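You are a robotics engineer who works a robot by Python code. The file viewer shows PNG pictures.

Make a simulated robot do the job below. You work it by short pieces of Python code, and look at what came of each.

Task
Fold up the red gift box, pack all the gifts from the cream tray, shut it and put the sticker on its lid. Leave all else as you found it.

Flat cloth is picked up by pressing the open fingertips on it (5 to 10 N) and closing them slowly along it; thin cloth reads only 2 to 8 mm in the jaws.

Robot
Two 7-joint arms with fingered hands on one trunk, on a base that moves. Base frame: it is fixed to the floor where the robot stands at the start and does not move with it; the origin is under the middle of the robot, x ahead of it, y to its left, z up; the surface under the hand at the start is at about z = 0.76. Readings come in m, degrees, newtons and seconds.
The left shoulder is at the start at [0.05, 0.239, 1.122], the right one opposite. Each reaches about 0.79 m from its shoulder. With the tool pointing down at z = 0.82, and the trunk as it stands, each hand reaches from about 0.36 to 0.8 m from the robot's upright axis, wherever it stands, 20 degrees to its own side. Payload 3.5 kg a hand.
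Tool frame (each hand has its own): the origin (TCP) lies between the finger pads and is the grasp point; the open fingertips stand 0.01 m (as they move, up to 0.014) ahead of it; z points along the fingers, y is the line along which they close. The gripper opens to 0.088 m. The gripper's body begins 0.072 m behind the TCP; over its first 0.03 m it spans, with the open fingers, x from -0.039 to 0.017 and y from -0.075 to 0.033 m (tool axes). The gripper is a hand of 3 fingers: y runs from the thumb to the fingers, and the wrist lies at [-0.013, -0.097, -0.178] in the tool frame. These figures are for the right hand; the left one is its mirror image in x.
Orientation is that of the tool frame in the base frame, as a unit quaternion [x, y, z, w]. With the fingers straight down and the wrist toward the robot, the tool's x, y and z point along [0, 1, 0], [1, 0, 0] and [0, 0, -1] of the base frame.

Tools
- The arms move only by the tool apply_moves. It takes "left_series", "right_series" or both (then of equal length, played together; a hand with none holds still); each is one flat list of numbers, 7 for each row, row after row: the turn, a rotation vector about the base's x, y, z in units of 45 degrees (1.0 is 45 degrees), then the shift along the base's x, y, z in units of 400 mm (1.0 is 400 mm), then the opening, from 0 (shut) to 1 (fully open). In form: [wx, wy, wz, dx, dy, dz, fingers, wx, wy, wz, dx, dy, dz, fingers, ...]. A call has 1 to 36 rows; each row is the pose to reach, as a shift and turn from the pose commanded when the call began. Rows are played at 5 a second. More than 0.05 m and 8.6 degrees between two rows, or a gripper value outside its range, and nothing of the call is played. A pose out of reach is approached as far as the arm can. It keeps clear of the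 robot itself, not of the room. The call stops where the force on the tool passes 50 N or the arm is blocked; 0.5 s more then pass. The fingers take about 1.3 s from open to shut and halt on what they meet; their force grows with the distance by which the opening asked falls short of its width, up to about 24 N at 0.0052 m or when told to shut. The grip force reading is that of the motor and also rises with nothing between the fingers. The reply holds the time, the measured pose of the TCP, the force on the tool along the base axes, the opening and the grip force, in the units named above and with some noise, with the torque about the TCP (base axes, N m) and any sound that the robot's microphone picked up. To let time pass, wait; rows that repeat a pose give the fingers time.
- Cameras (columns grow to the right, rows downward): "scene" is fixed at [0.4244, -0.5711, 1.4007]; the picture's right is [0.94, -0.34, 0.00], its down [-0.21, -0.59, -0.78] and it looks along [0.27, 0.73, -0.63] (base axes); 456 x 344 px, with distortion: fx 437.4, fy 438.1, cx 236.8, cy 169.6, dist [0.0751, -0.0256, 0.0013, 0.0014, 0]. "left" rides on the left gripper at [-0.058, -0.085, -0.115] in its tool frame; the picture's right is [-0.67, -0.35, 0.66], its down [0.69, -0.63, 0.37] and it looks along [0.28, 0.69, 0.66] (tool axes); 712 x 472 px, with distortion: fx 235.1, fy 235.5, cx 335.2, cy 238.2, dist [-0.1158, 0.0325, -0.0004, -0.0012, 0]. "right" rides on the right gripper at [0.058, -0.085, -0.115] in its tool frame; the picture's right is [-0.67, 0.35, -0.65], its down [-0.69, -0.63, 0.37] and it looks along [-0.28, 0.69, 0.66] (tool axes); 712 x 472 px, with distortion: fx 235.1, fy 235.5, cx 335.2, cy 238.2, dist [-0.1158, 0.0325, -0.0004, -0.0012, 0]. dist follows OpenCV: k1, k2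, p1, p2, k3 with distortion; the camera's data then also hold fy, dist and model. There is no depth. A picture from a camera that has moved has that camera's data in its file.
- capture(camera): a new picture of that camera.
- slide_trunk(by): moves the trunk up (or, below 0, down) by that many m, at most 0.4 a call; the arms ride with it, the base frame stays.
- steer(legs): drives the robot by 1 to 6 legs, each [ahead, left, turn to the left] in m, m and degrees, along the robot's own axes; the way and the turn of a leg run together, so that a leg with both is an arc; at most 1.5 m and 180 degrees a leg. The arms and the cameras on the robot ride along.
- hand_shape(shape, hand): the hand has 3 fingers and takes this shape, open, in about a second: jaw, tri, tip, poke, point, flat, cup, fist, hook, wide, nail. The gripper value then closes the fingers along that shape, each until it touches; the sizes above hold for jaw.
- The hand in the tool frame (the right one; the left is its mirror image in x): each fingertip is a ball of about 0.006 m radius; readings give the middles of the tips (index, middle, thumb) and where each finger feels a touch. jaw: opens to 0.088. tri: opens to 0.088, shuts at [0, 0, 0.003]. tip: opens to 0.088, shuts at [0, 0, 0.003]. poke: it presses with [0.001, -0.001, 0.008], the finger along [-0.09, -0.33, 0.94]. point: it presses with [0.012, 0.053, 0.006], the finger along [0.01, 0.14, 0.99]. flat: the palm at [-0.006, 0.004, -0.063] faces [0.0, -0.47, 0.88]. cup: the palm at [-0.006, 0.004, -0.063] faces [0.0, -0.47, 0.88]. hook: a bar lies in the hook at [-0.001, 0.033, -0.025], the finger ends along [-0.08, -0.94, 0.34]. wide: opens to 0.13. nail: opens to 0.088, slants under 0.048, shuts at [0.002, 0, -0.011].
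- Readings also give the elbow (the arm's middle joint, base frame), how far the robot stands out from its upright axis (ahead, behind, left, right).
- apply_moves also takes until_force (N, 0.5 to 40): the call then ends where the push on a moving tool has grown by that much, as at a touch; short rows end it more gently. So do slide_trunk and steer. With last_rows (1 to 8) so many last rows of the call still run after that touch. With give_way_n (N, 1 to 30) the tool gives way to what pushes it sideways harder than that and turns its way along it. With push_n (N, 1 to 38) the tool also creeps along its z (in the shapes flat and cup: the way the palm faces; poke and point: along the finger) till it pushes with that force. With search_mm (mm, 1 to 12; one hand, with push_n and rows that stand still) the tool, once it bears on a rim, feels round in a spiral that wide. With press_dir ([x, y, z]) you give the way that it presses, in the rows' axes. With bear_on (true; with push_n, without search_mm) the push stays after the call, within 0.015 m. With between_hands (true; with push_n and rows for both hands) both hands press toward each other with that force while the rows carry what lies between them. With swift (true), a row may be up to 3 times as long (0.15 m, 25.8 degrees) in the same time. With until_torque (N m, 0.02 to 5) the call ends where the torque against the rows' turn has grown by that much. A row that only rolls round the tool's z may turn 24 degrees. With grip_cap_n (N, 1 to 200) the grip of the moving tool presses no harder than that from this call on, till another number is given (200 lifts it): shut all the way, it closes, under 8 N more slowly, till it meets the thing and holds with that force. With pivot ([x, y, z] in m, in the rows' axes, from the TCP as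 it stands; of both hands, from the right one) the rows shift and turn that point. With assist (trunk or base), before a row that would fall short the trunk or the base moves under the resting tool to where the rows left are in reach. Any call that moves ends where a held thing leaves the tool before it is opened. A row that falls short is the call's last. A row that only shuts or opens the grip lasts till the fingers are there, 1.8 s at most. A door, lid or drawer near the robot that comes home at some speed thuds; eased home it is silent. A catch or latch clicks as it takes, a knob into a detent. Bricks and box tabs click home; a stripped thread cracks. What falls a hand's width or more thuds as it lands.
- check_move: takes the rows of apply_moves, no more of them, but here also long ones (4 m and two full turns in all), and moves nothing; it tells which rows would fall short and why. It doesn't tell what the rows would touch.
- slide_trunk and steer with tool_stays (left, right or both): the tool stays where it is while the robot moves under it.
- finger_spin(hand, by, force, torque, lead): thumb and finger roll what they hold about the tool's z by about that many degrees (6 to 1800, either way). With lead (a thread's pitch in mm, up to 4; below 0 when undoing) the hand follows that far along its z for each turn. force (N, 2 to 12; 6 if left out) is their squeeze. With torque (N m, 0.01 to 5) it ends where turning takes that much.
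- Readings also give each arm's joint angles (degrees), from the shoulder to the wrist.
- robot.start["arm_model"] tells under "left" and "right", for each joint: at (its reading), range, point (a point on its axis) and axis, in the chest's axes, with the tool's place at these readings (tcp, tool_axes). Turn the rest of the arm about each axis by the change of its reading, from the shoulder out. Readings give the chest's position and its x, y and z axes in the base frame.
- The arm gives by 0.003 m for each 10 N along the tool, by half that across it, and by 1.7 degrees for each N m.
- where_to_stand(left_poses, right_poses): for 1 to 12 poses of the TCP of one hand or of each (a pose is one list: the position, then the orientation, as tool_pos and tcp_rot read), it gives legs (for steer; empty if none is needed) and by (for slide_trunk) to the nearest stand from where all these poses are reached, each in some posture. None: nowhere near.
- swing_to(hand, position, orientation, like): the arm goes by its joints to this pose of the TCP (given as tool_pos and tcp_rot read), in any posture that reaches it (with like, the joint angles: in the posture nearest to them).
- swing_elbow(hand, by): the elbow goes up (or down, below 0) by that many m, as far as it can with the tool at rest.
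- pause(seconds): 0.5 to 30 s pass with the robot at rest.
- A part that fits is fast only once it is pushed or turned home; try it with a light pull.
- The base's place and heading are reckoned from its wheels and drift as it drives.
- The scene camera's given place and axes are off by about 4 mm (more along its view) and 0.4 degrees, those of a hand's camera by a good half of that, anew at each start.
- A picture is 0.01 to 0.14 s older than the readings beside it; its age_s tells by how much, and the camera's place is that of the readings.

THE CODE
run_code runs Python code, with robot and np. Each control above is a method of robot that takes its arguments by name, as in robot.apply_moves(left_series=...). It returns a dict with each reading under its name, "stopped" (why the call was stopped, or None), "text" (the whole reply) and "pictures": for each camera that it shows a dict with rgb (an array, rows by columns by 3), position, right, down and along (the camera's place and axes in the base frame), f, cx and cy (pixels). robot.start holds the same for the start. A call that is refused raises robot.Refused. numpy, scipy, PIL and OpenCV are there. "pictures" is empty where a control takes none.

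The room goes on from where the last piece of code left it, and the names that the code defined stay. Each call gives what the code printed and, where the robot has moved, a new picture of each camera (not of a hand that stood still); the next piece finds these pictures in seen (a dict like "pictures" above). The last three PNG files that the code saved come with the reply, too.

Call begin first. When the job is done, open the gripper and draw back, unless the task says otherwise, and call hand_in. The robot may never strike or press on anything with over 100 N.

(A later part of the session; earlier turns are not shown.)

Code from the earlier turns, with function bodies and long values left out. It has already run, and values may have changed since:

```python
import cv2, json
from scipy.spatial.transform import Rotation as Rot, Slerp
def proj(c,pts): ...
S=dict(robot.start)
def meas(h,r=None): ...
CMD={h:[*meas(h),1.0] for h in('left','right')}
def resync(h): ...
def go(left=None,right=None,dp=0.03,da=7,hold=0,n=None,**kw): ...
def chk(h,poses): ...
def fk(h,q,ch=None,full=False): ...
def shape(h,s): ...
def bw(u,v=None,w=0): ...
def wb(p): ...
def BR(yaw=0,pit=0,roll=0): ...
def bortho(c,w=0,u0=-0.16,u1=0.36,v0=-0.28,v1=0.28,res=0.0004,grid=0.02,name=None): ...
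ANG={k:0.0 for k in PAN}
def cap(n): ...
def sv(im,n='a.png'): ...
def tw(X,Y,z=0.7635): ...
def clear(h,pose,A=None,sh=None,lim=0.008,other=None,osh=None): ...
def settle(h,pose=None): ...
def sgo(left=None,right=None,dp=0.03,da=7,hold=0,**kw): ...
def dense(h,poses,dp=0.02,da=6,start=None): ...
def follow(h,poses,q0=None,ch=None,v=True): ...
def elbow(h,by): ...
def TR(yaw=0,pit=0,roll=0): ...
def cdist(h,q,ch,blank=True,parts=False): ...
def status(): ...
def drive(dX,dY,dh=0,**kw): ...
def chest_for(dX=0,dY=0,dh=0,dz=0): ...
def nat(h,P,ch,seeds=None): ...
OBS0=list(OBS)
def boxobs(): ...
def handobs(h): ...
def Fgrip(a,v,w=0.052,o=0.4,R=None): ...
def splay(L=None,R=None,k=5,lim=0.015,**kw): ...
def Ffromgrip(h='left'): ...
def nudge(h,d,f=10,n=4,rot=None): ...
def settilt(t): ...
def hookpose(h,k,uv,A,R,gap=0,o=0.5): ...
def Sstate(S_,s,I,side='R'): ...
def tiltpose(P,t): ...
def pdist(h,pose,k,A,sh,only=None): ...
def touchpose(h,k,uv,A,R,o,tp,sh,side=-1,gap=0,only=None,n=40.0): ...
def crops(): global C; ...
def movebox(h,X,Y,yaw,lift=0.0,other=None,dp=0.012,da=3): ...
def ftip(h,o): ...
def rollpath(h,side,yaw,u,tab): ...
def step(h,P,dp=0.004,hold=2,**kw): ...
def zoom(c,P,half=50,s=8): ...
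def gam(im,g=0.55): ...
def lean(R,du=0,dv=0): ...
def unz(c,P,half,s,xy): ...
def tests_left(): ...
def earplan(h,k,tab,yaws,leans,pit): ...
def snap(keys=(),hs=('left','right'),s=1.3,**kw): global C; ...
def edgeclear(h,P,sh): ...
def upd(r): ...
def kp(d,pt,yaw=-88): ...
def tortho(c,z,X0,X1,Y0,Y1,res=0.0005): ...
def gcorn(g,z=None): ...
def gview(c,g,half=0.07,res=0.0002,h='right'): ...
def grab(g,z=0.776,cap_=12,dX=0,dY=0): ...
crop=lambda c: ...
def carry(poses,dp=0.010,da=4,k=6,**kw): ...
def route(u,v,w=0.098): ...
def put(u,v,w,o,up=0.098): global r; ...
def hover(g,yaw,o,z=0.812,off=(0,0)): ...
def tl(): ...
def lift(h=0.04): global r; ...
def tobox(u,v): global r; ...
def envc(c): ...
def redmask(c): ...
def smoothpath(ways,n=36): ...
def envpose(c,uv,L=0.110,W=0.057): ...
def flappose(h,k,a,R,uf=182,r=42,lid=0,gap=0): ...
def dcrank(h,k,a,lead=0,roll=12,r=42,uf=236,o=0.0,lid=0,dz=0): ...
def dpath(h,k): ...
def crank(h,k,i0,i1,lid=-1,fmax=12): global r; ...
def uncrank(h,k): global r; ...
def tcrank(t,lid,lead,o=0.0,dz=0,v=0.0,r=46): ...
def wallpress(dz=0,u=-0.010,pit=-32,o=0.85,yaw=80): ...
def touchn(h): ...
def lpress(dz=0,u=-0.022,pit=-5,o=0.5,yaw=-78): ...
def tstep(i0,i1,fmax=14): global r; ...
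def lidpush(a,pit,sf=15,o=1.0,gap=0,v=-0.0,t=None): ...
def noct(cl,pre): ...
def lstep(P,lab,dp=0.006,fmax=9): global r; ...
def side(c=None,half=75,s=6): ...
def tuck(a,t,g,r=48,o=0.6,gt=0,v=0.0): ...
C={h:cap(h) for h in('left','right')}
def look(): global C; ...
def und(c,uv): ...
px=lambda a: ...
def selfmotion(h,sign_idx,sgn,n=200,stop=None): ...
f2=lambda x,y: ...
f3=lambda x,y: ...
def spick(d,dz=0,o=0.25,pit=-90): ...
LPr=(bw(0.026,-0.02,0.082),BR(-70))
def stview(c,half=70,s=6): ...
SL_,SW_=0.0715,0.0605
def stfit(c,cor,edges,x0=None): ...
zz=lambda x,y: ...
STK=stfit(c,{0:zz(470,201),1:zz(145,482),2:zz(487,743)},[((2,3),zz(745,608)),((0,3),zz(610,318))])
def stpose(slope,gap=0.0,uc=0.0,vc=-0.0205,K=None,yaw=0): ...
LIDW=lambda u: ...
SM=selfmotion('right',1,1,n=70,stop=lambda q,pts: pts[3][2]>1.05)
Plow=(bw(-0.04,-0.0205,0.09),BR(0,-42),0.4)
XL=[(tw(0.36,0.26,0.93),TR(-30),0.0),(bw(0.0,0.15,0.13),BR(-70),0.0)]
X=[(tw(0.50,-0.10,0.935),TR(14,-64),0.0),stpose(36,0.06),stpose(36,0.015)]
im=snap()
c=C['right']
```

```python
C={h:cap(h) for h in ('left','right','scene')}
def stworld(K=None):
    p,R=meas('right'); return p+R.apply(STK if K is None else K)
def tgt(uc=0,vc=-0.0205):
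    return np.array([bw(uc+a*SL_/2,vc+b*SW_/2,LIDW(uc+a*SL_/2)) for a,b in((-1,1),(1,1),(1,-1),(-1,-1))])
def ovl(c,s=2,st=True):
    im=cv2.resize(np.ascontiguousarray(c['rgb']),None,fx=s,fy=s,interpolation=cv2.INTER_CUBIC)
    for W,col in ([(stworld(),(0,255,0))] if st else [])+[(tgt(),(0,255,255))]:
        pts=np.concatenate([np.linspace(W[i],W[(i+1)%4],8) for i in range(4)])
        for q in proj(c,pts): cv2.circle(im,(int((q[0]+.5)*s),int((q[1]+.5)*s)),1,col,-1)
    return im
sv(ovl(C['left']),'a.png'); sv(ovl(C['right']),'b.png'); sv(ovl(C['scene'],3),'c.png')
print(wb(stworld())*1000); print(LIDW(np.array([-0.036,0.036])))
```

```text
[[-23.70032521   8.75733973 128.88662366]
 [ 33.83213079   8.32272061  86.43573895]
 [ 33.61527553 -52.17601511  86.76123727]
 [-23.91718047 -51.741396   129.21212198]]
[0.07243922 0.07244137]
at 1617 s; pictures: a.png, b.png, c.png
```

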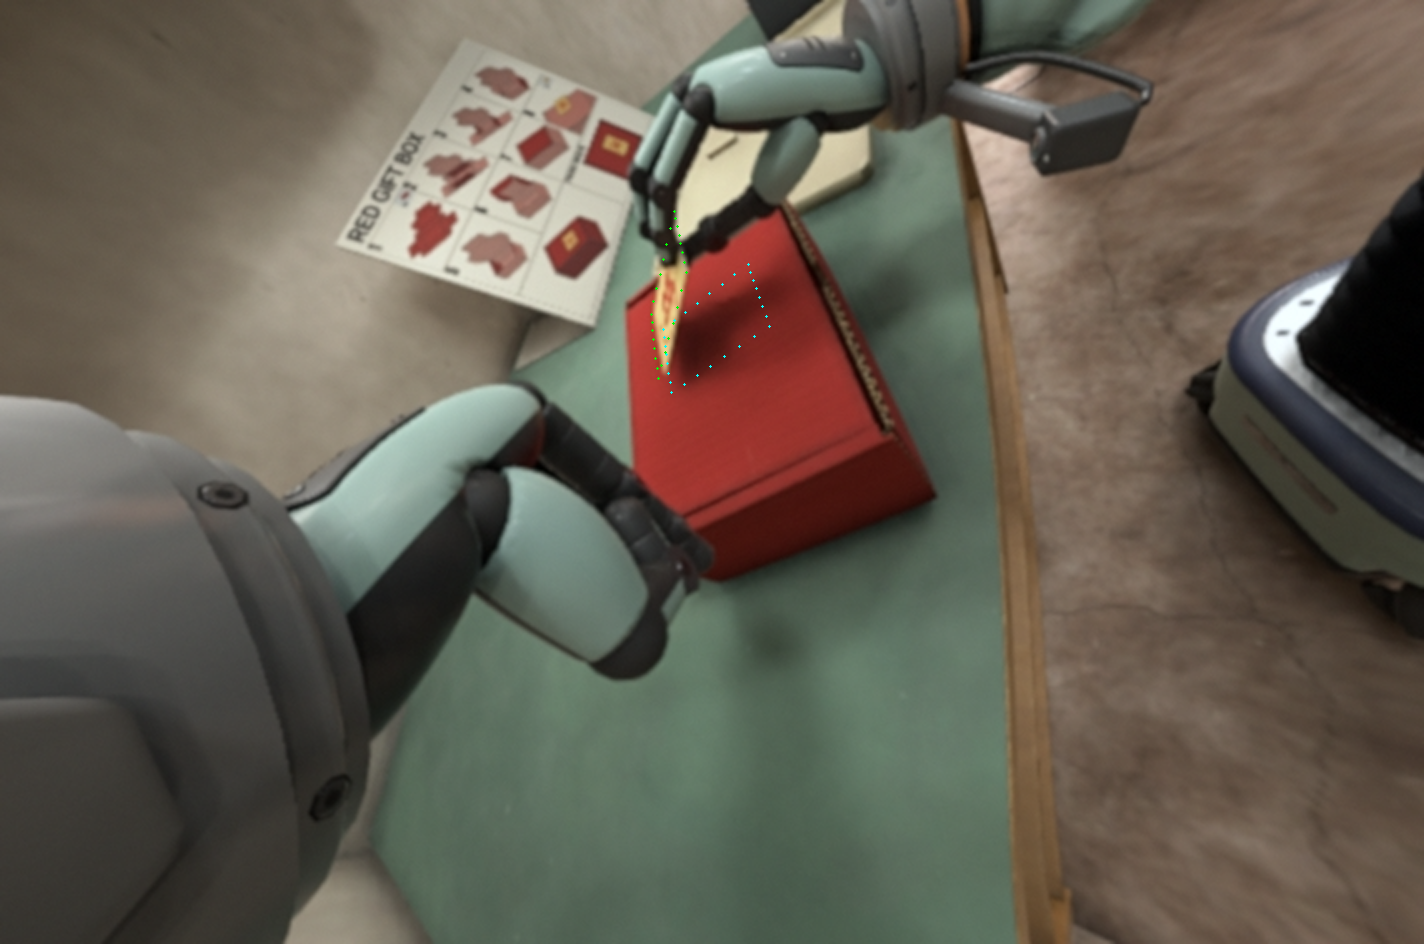

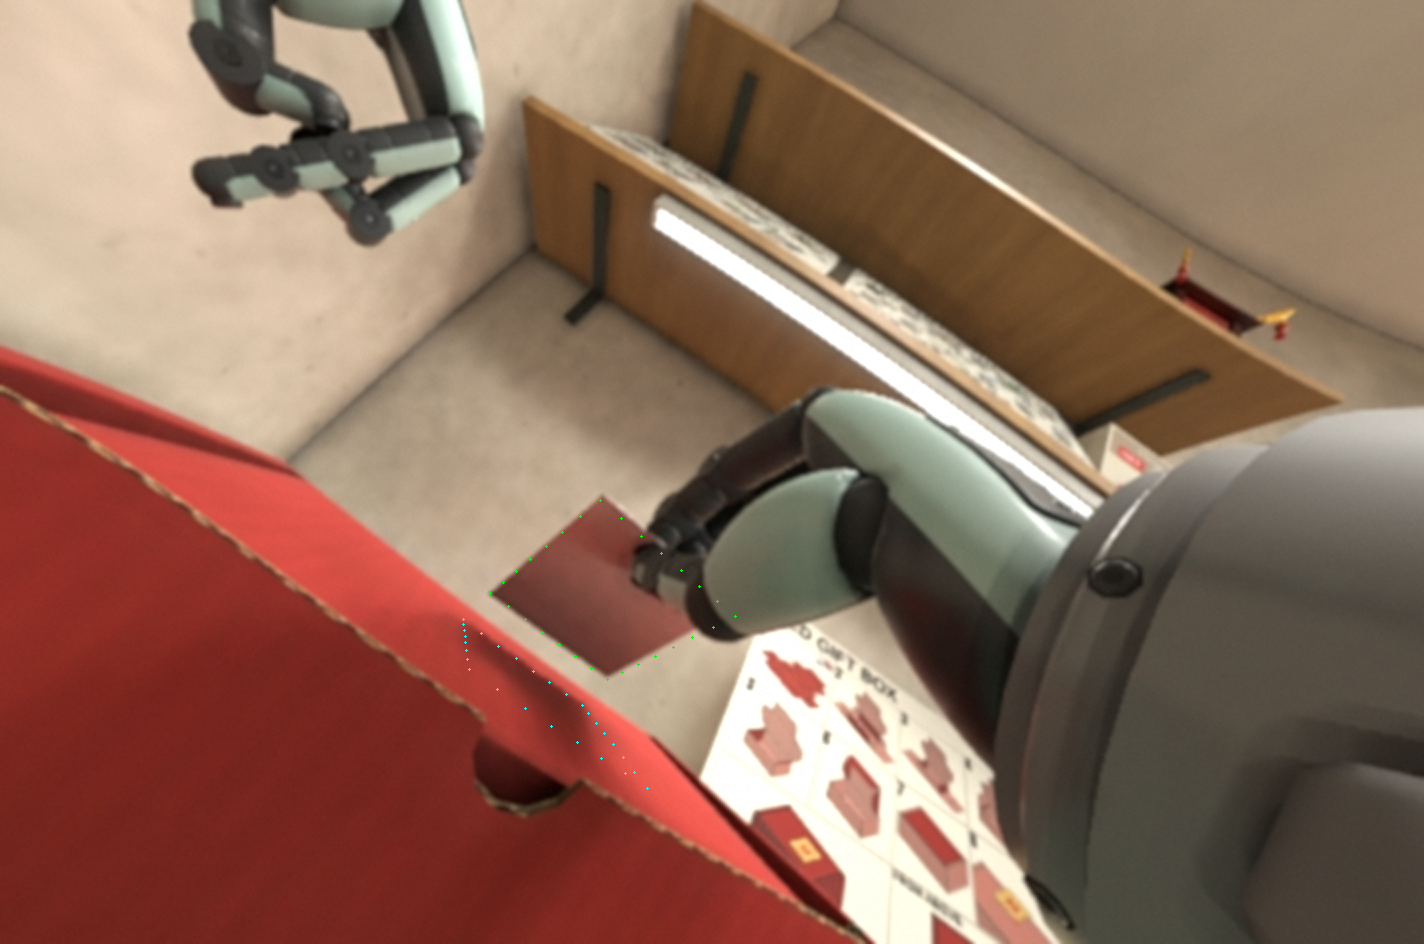

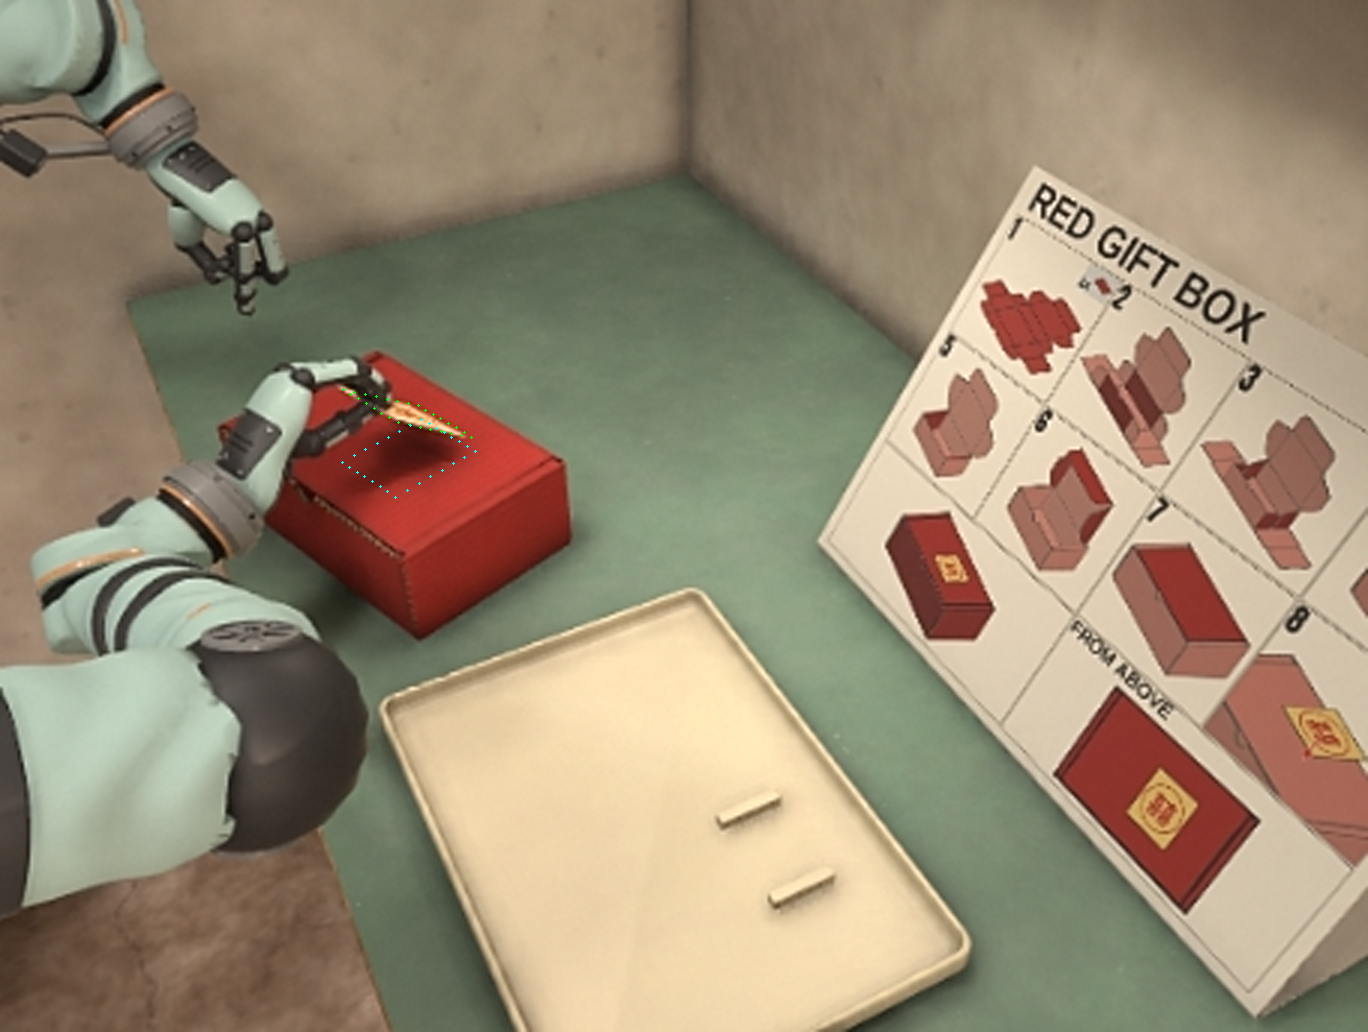

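```python
LIDW=lambda u:np.interp(u,[-0.065,0.069],[0.0705,0.0745])
T=stpose(36,0.004); print(clear('right',T,lim=0.015))
r=sgo(right=T,dp=0.004,hold=2)
C={h:cap(h) for h in ('left','right','scene')}
print(wb(stworld())*1000)
P=bw(0.01,-0.02,0.085)
def zovl(c,P,half=60,s=8,st=True):
    im=zoom(c,P,half,s); uv=proj(c,np.atleast_2d(P))[0]
    for W,col in ([(stworld(),(0,255,0))] if st else [])+[(tgt(),(0,255,255))]:
        pts=np.concatenate([np.linspace(W[i],W[(i+1)%4],8) for i in range(4)])
        for q in proj(c,pts): cv2.circle(im,(int((q[0]-uv[0]+half)*s),int((q[1]-uv[1]+half)*s)),2,col,-1)
    return im
sv(np.hstack([zovl(C['left'],P,100,5),zovl(C['right'],P,100,5)]),'a.png')
sv(bortho(C['left'],0.0735,-0.1,0.1,-0.15,0.15,0.00025,0.01),'b.png')
```

```text
{'F:thumb': 14}
t=1618.3 stop=None
 r p=[0.4632, 0.2115, 0.8756] F=[0.8, 0.4, -0.3] M=[0.02, 0.02, 0.01] op=0.006 gf=24.2 elb=[0.3723, -0.1574, 0.9759]
  right_touch: [[0.0045, 0.0033, 0.0], [-0.0085, 0.0033, 0.0002], [0.0004, 0.0027, 0.0013]] | right joints allow a turn about the tool's z of: [80.0, -150.0] | stops so far: 2
{'right': (0.052, 0.511)}
[[-23.45847355   7.79388085 119.9173689 ]
 [ 33.99881079   7.49791323  77.36360433]
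 [ 33.89125685 -53.00136362  77.63916326]
 [-23.56602749 -52.705396   120.19292783]]
at 1618 s; pictures: scene, right, a.png, b.png
```

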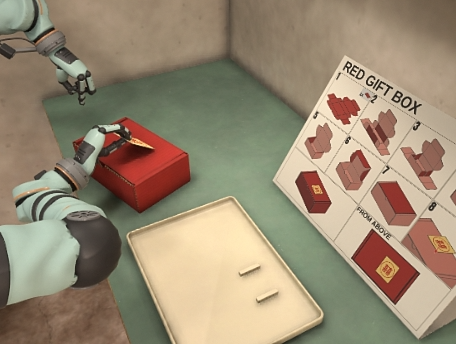

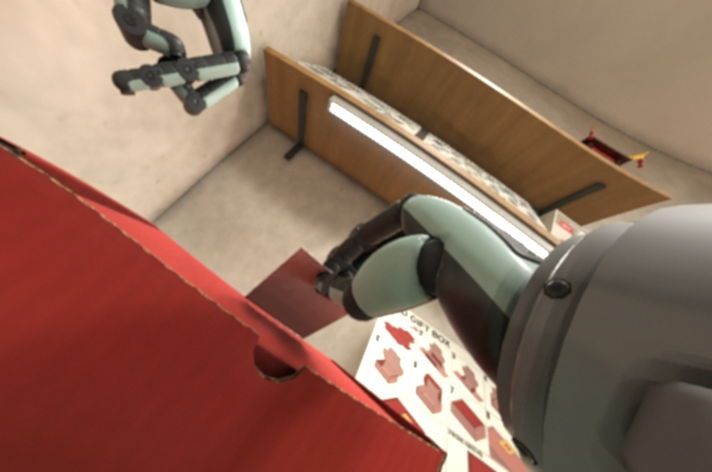

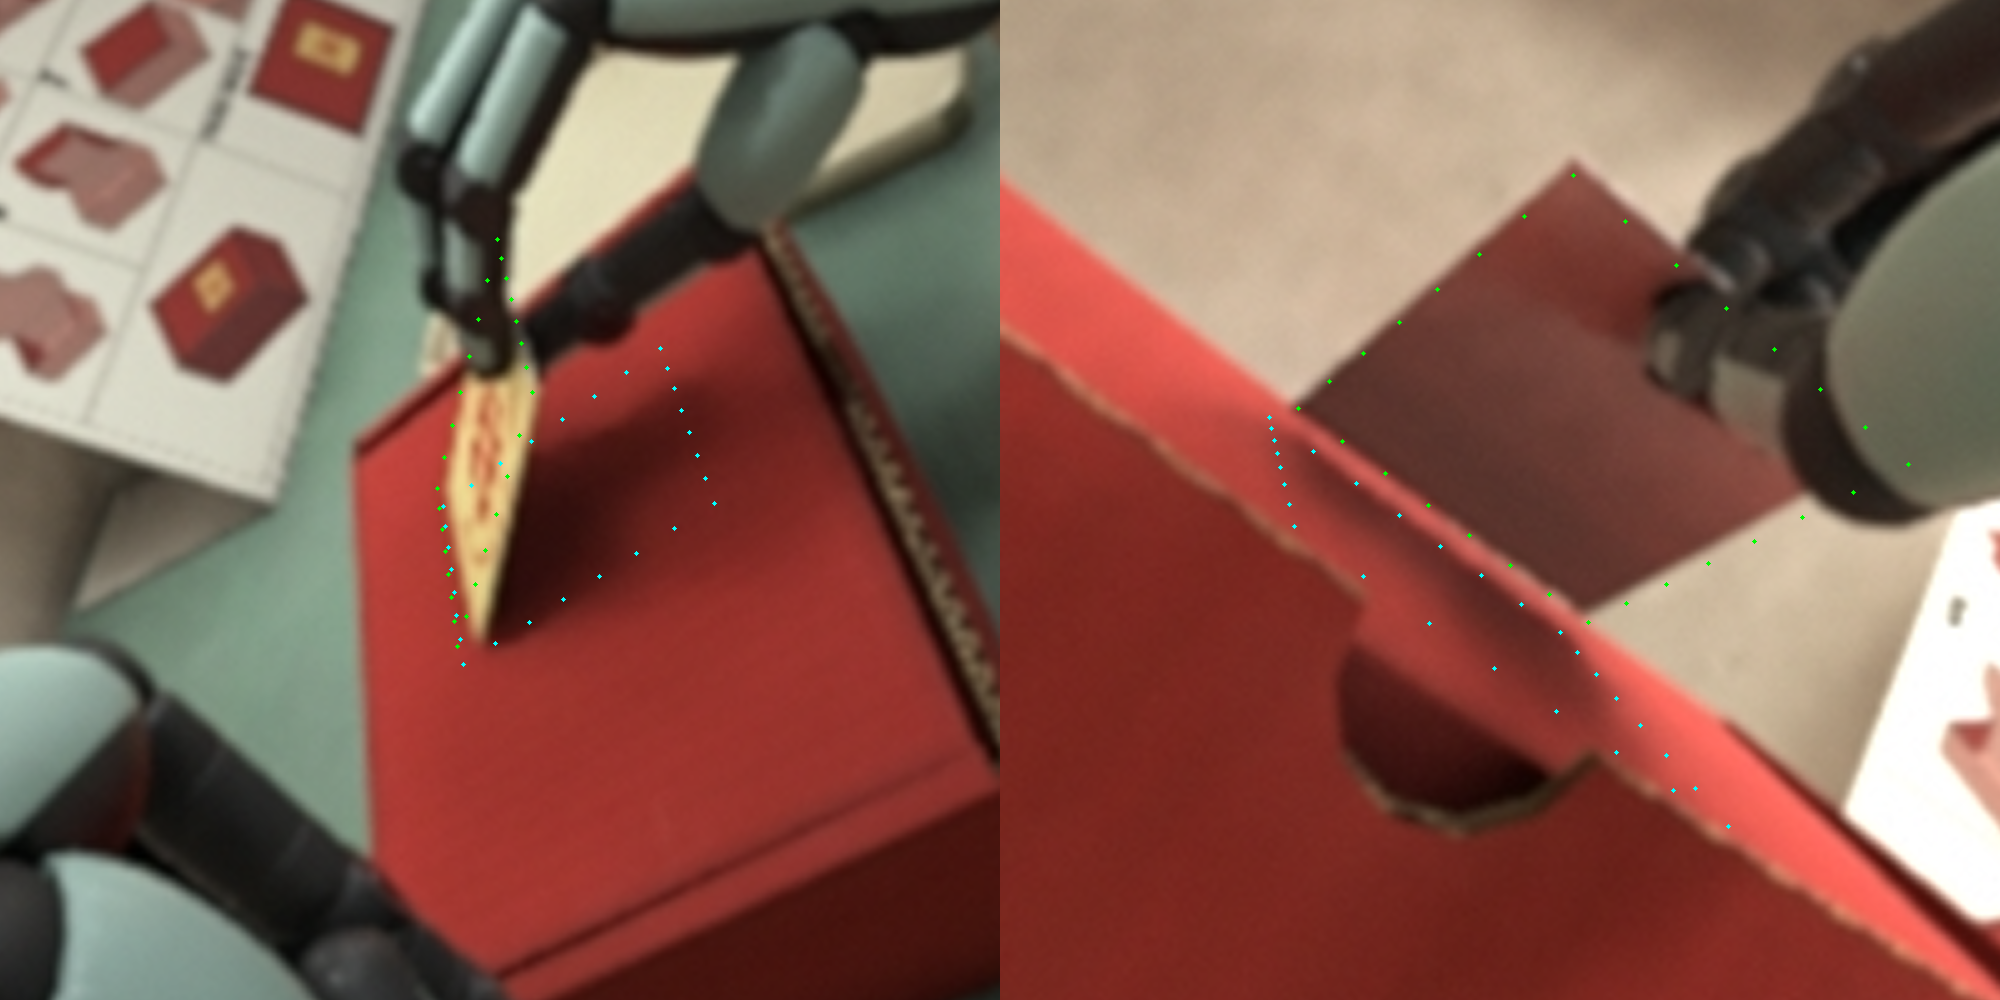

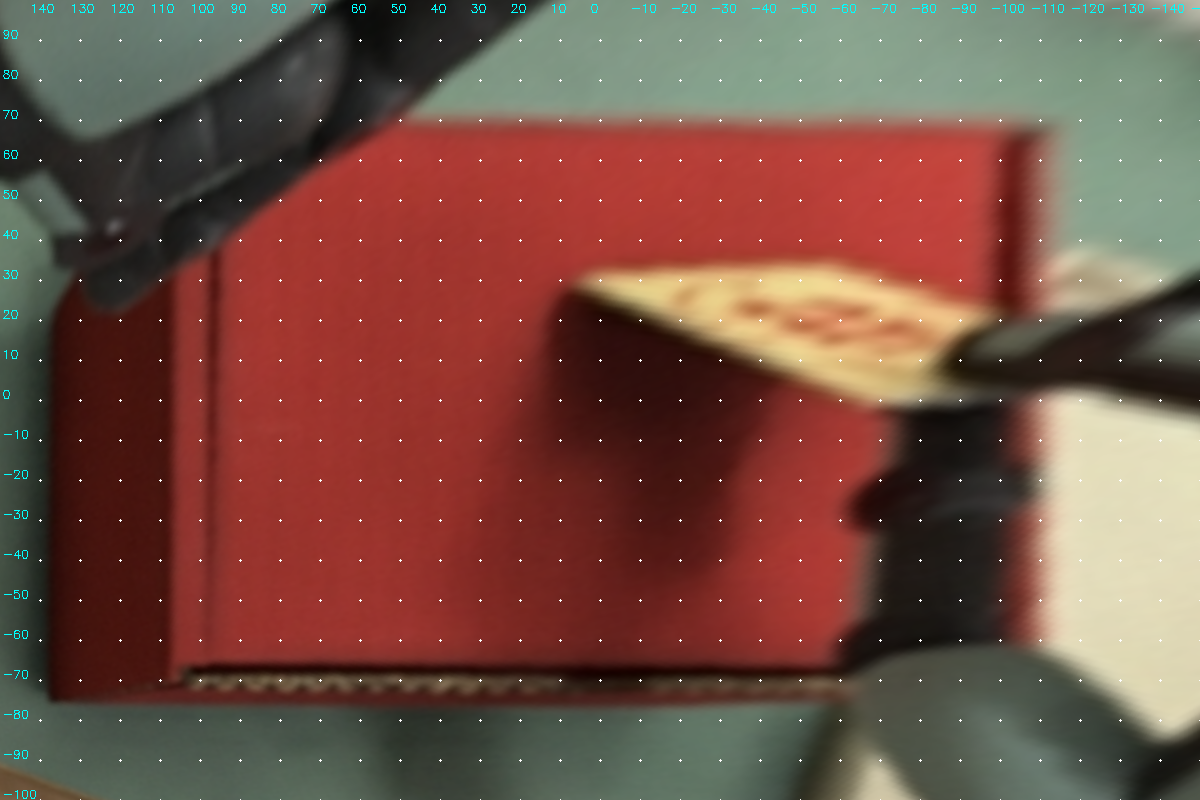

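```python
CL1=C['left']
T=(bw(0.10,0.13,0.13),BR(-70),1.0); print(clear('left',T,sh='poke',other=tuple(CMD['right'])))
r=sgo(left=T,hold=2)
C={h:cap(h) for h in ('left','right')}
CL2=C['left']; print(wb(np.array(CL2['position'])) if 'position' in CL2 else CL2.keys())
sv(np.hstack([zovl(CL1,P,60,8),zovl(CL2,P,60,8)]),'a.png')
sv(bortho(CL2,0.0735,-0.1,0.1,-0.15,0.15,0.00025,0.01),'b.png')
```

```text
{}
t=1620.9 stop=None
 l p=[0.495, 0.3997, 0.8939] F=[-0.1, -1.2, 0.7] M=[0.01, 0.0, 0.02] op=0.0 gf=0.0 elb=[0.1512, 0.3913, 1.052]
  right_touch: [[0.0036, 0.003, 0.0001], [-0.0093, 0.0037, 0.0009], [0.0, 0.0029, 0.0012]] | left joints allow a turn about the tool's z of: [0.0, -140.0] | stops so far: 2
{'left': (0.217, 0.175)}
[0.01182357 0.19095042 0.24614854]
at 1621 s; pictures: scene, left, a.png, b.png
```

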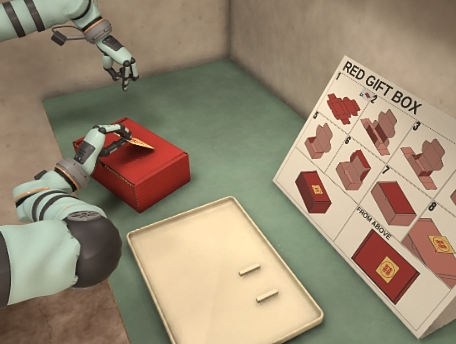

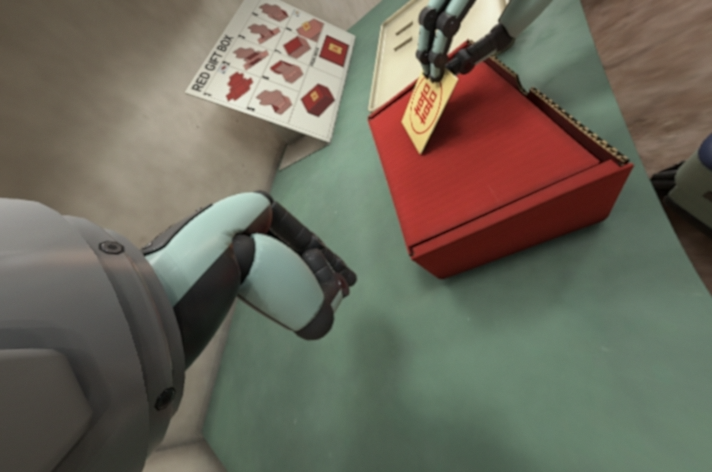

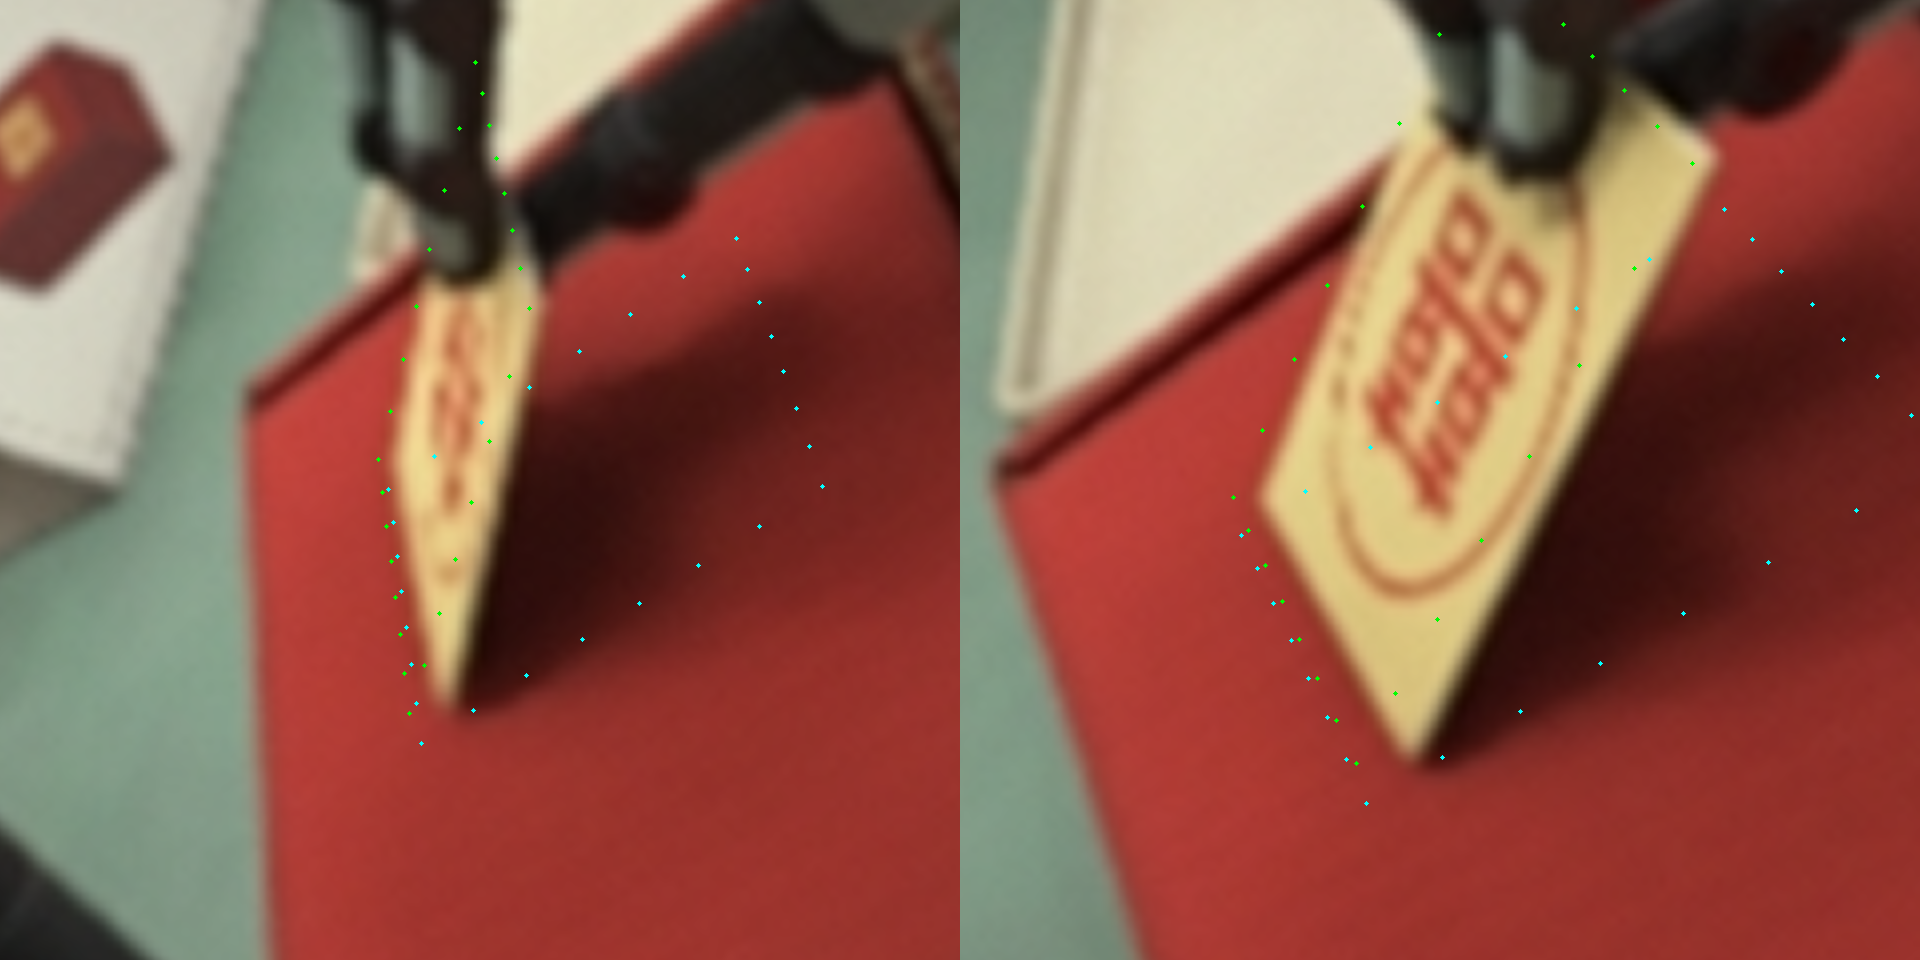

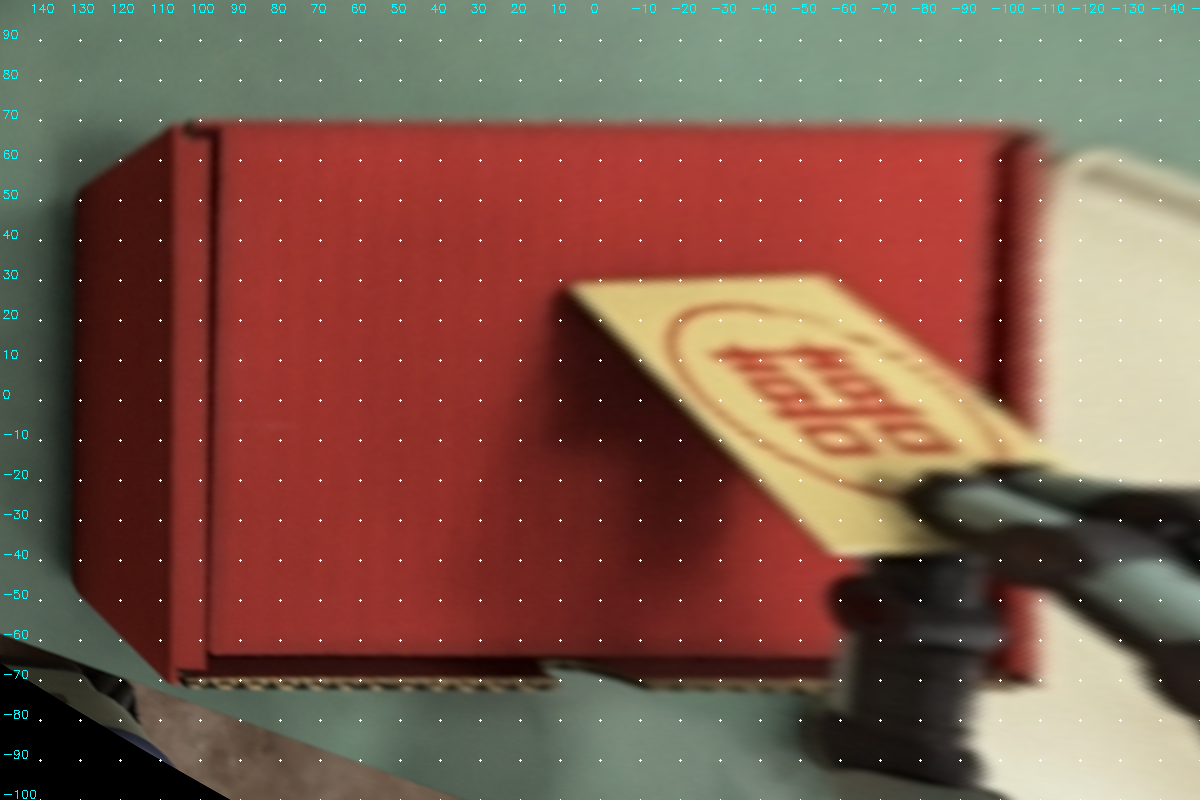

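```python
r=sgo(right=stpose(36,0.007),dp=0.004,quiet=True)
T=stpose(36,0.007,uc=0.0058,yaw=-2.5); print(clear('right',T,lim=0.015))
r=sgo(right=T,dp=0.003,quiet=True)
T=stpose(36,0.004,uc=0.0058,yaw=-2.5); print(clear('right',T,lim=0.015))
r=sgo(right=T,dp=0.002,hold=2)
C={h:cap(h) for h in ('left','right')}
sv(np.hstack([zovl(C['left'],P,60,8),zovl(C['right'],P,60,8)]),'a.png')
sv(bortho(C['left'],0.0735,-0.1,0.1,-0.15,0.15,0.00025,0.01),'b.png')
```

```text
{}
{'F:thumb': 14}
t=1623.4 stop=None
 r p=[0.4657, 0.2167, 0.8766] F=[-0.1, 0.7, -0.3] M=[-0.01, -0.02, -0.01] op=0.004 gf=24.5 elb=[0.3703, -0.1509, 0.9686]
  right_touch: [[0.0044, 0.0022, 0.0012], [-0.0098, 0.0029, 0.0019], [-0.0004, 0.0023, 0.0002]] | right joints allow a turn about the tool's z of: [70.0, -140.0] | stops so far: 2
{'right': (0.051, 0.501)}
at 1623 s; pictures: scene, right, a.png, b.png
```

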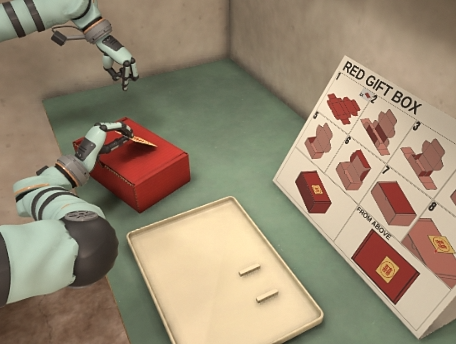

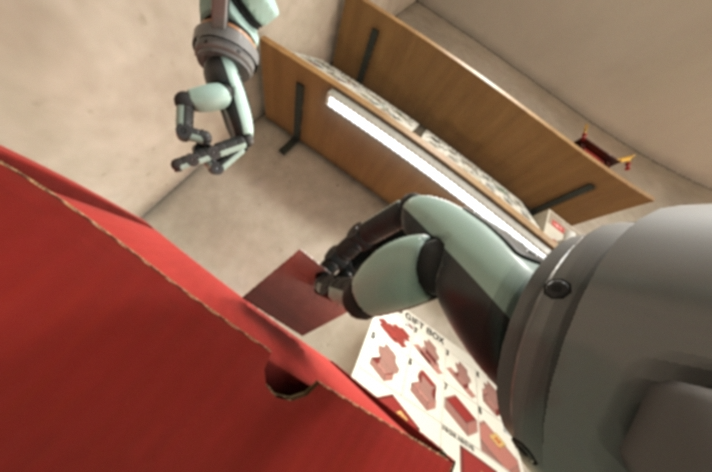

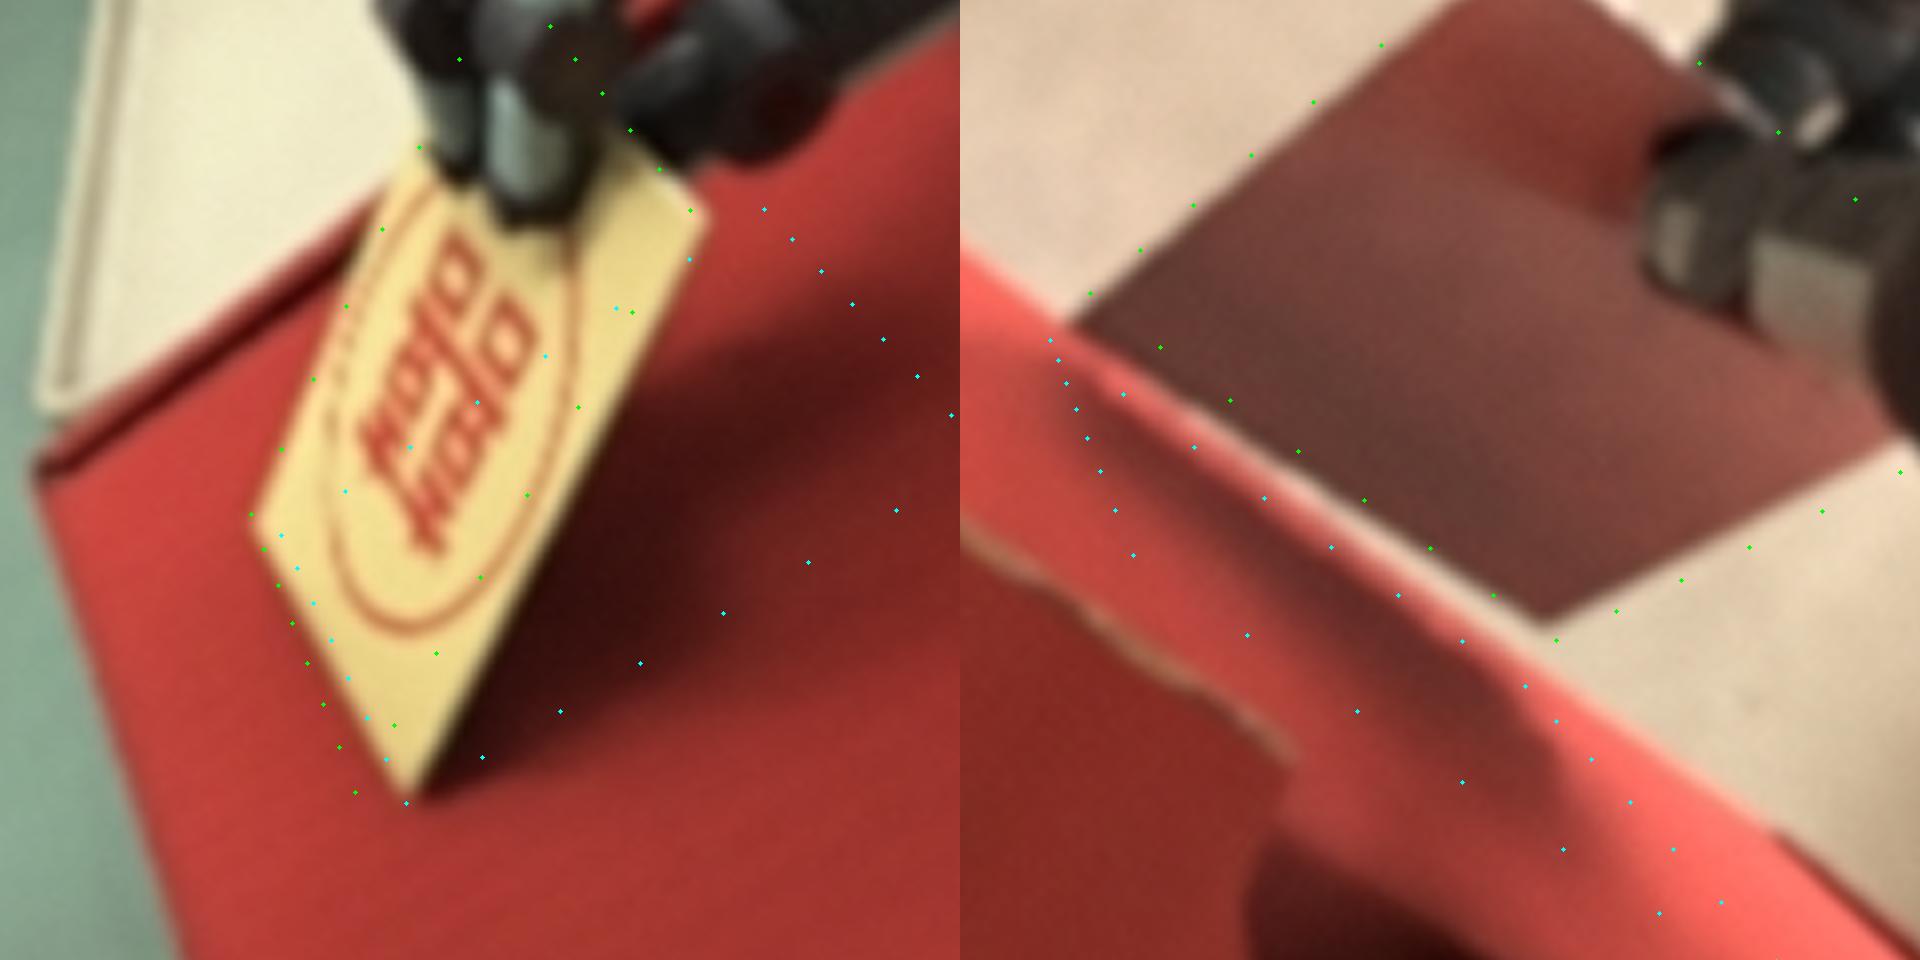

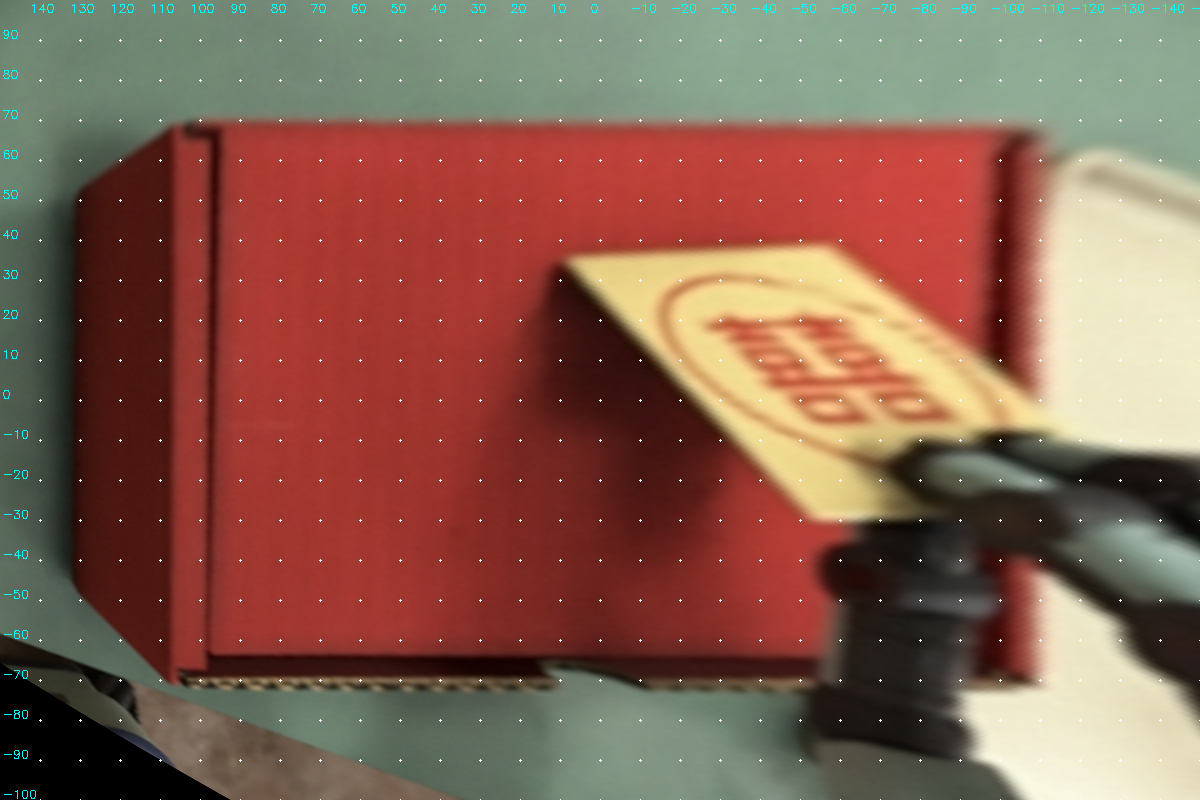

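```python
p,R=meas('right'); print((p-CMD['right'][0])*1000, np.degrees((R*CMD['right'][1].inv()).as_rotvec()))
print(wb(stworld())*1000)
def crop(c,x0,y0,w,h,s=8,step=10):
    im=cv2.resize(np.ascontiguousarray(c['rgb'][y0:y0+h,x0:x0+w]),None,fx=s,fy=s,interpolation=cv2.INTER_CUBIC)
    for x in range((x0//step+1)*step,x0+w,step):
        cv2.putText(im,str(x),(int((x-x0+.5)*s)-12,12),0,0.4,(0,255,255),1)
        for y in range((y0//step+1)*step,y0+h,step): cv2.circle(im,(int((x-x0+.5)*s),int((y-y0+.5)*s)),1,(0,255,255),-1)
    for y in range((y0//step+1)*step,y0+h,step): cv2.putText(im,str(y),(0,int((y-y0+.5)*s)+4),0,0.4,(0,255,255),1)
    return im
sv(crop(C['right'],230,235,135,115,9),'a.png'); sv(crop(C['left'],385,55,90,115,9),'b.png')
print(proj(C['right'],stworld()))
```

```text
[-1.93266897 -2.16390696  1.30202336] [-0.13936908  0.11832245  0.27960465]
[[-17.76910365  11.26551918 120.98534934]
 [ 39.90688973   8.97585749  78.78952921]
 [ 37.56302168 -51.47867421  78.86620758]
 [-20.11297171 -49.18901252 121.06202771]]
[[300.35001869 246.19253756]
 [245.06361293 293.33185254]
 [303.33158993 336.68783242]
 [367.77716984 304.97156364]]
at 1623 s; pictures: a.png, b.png
```

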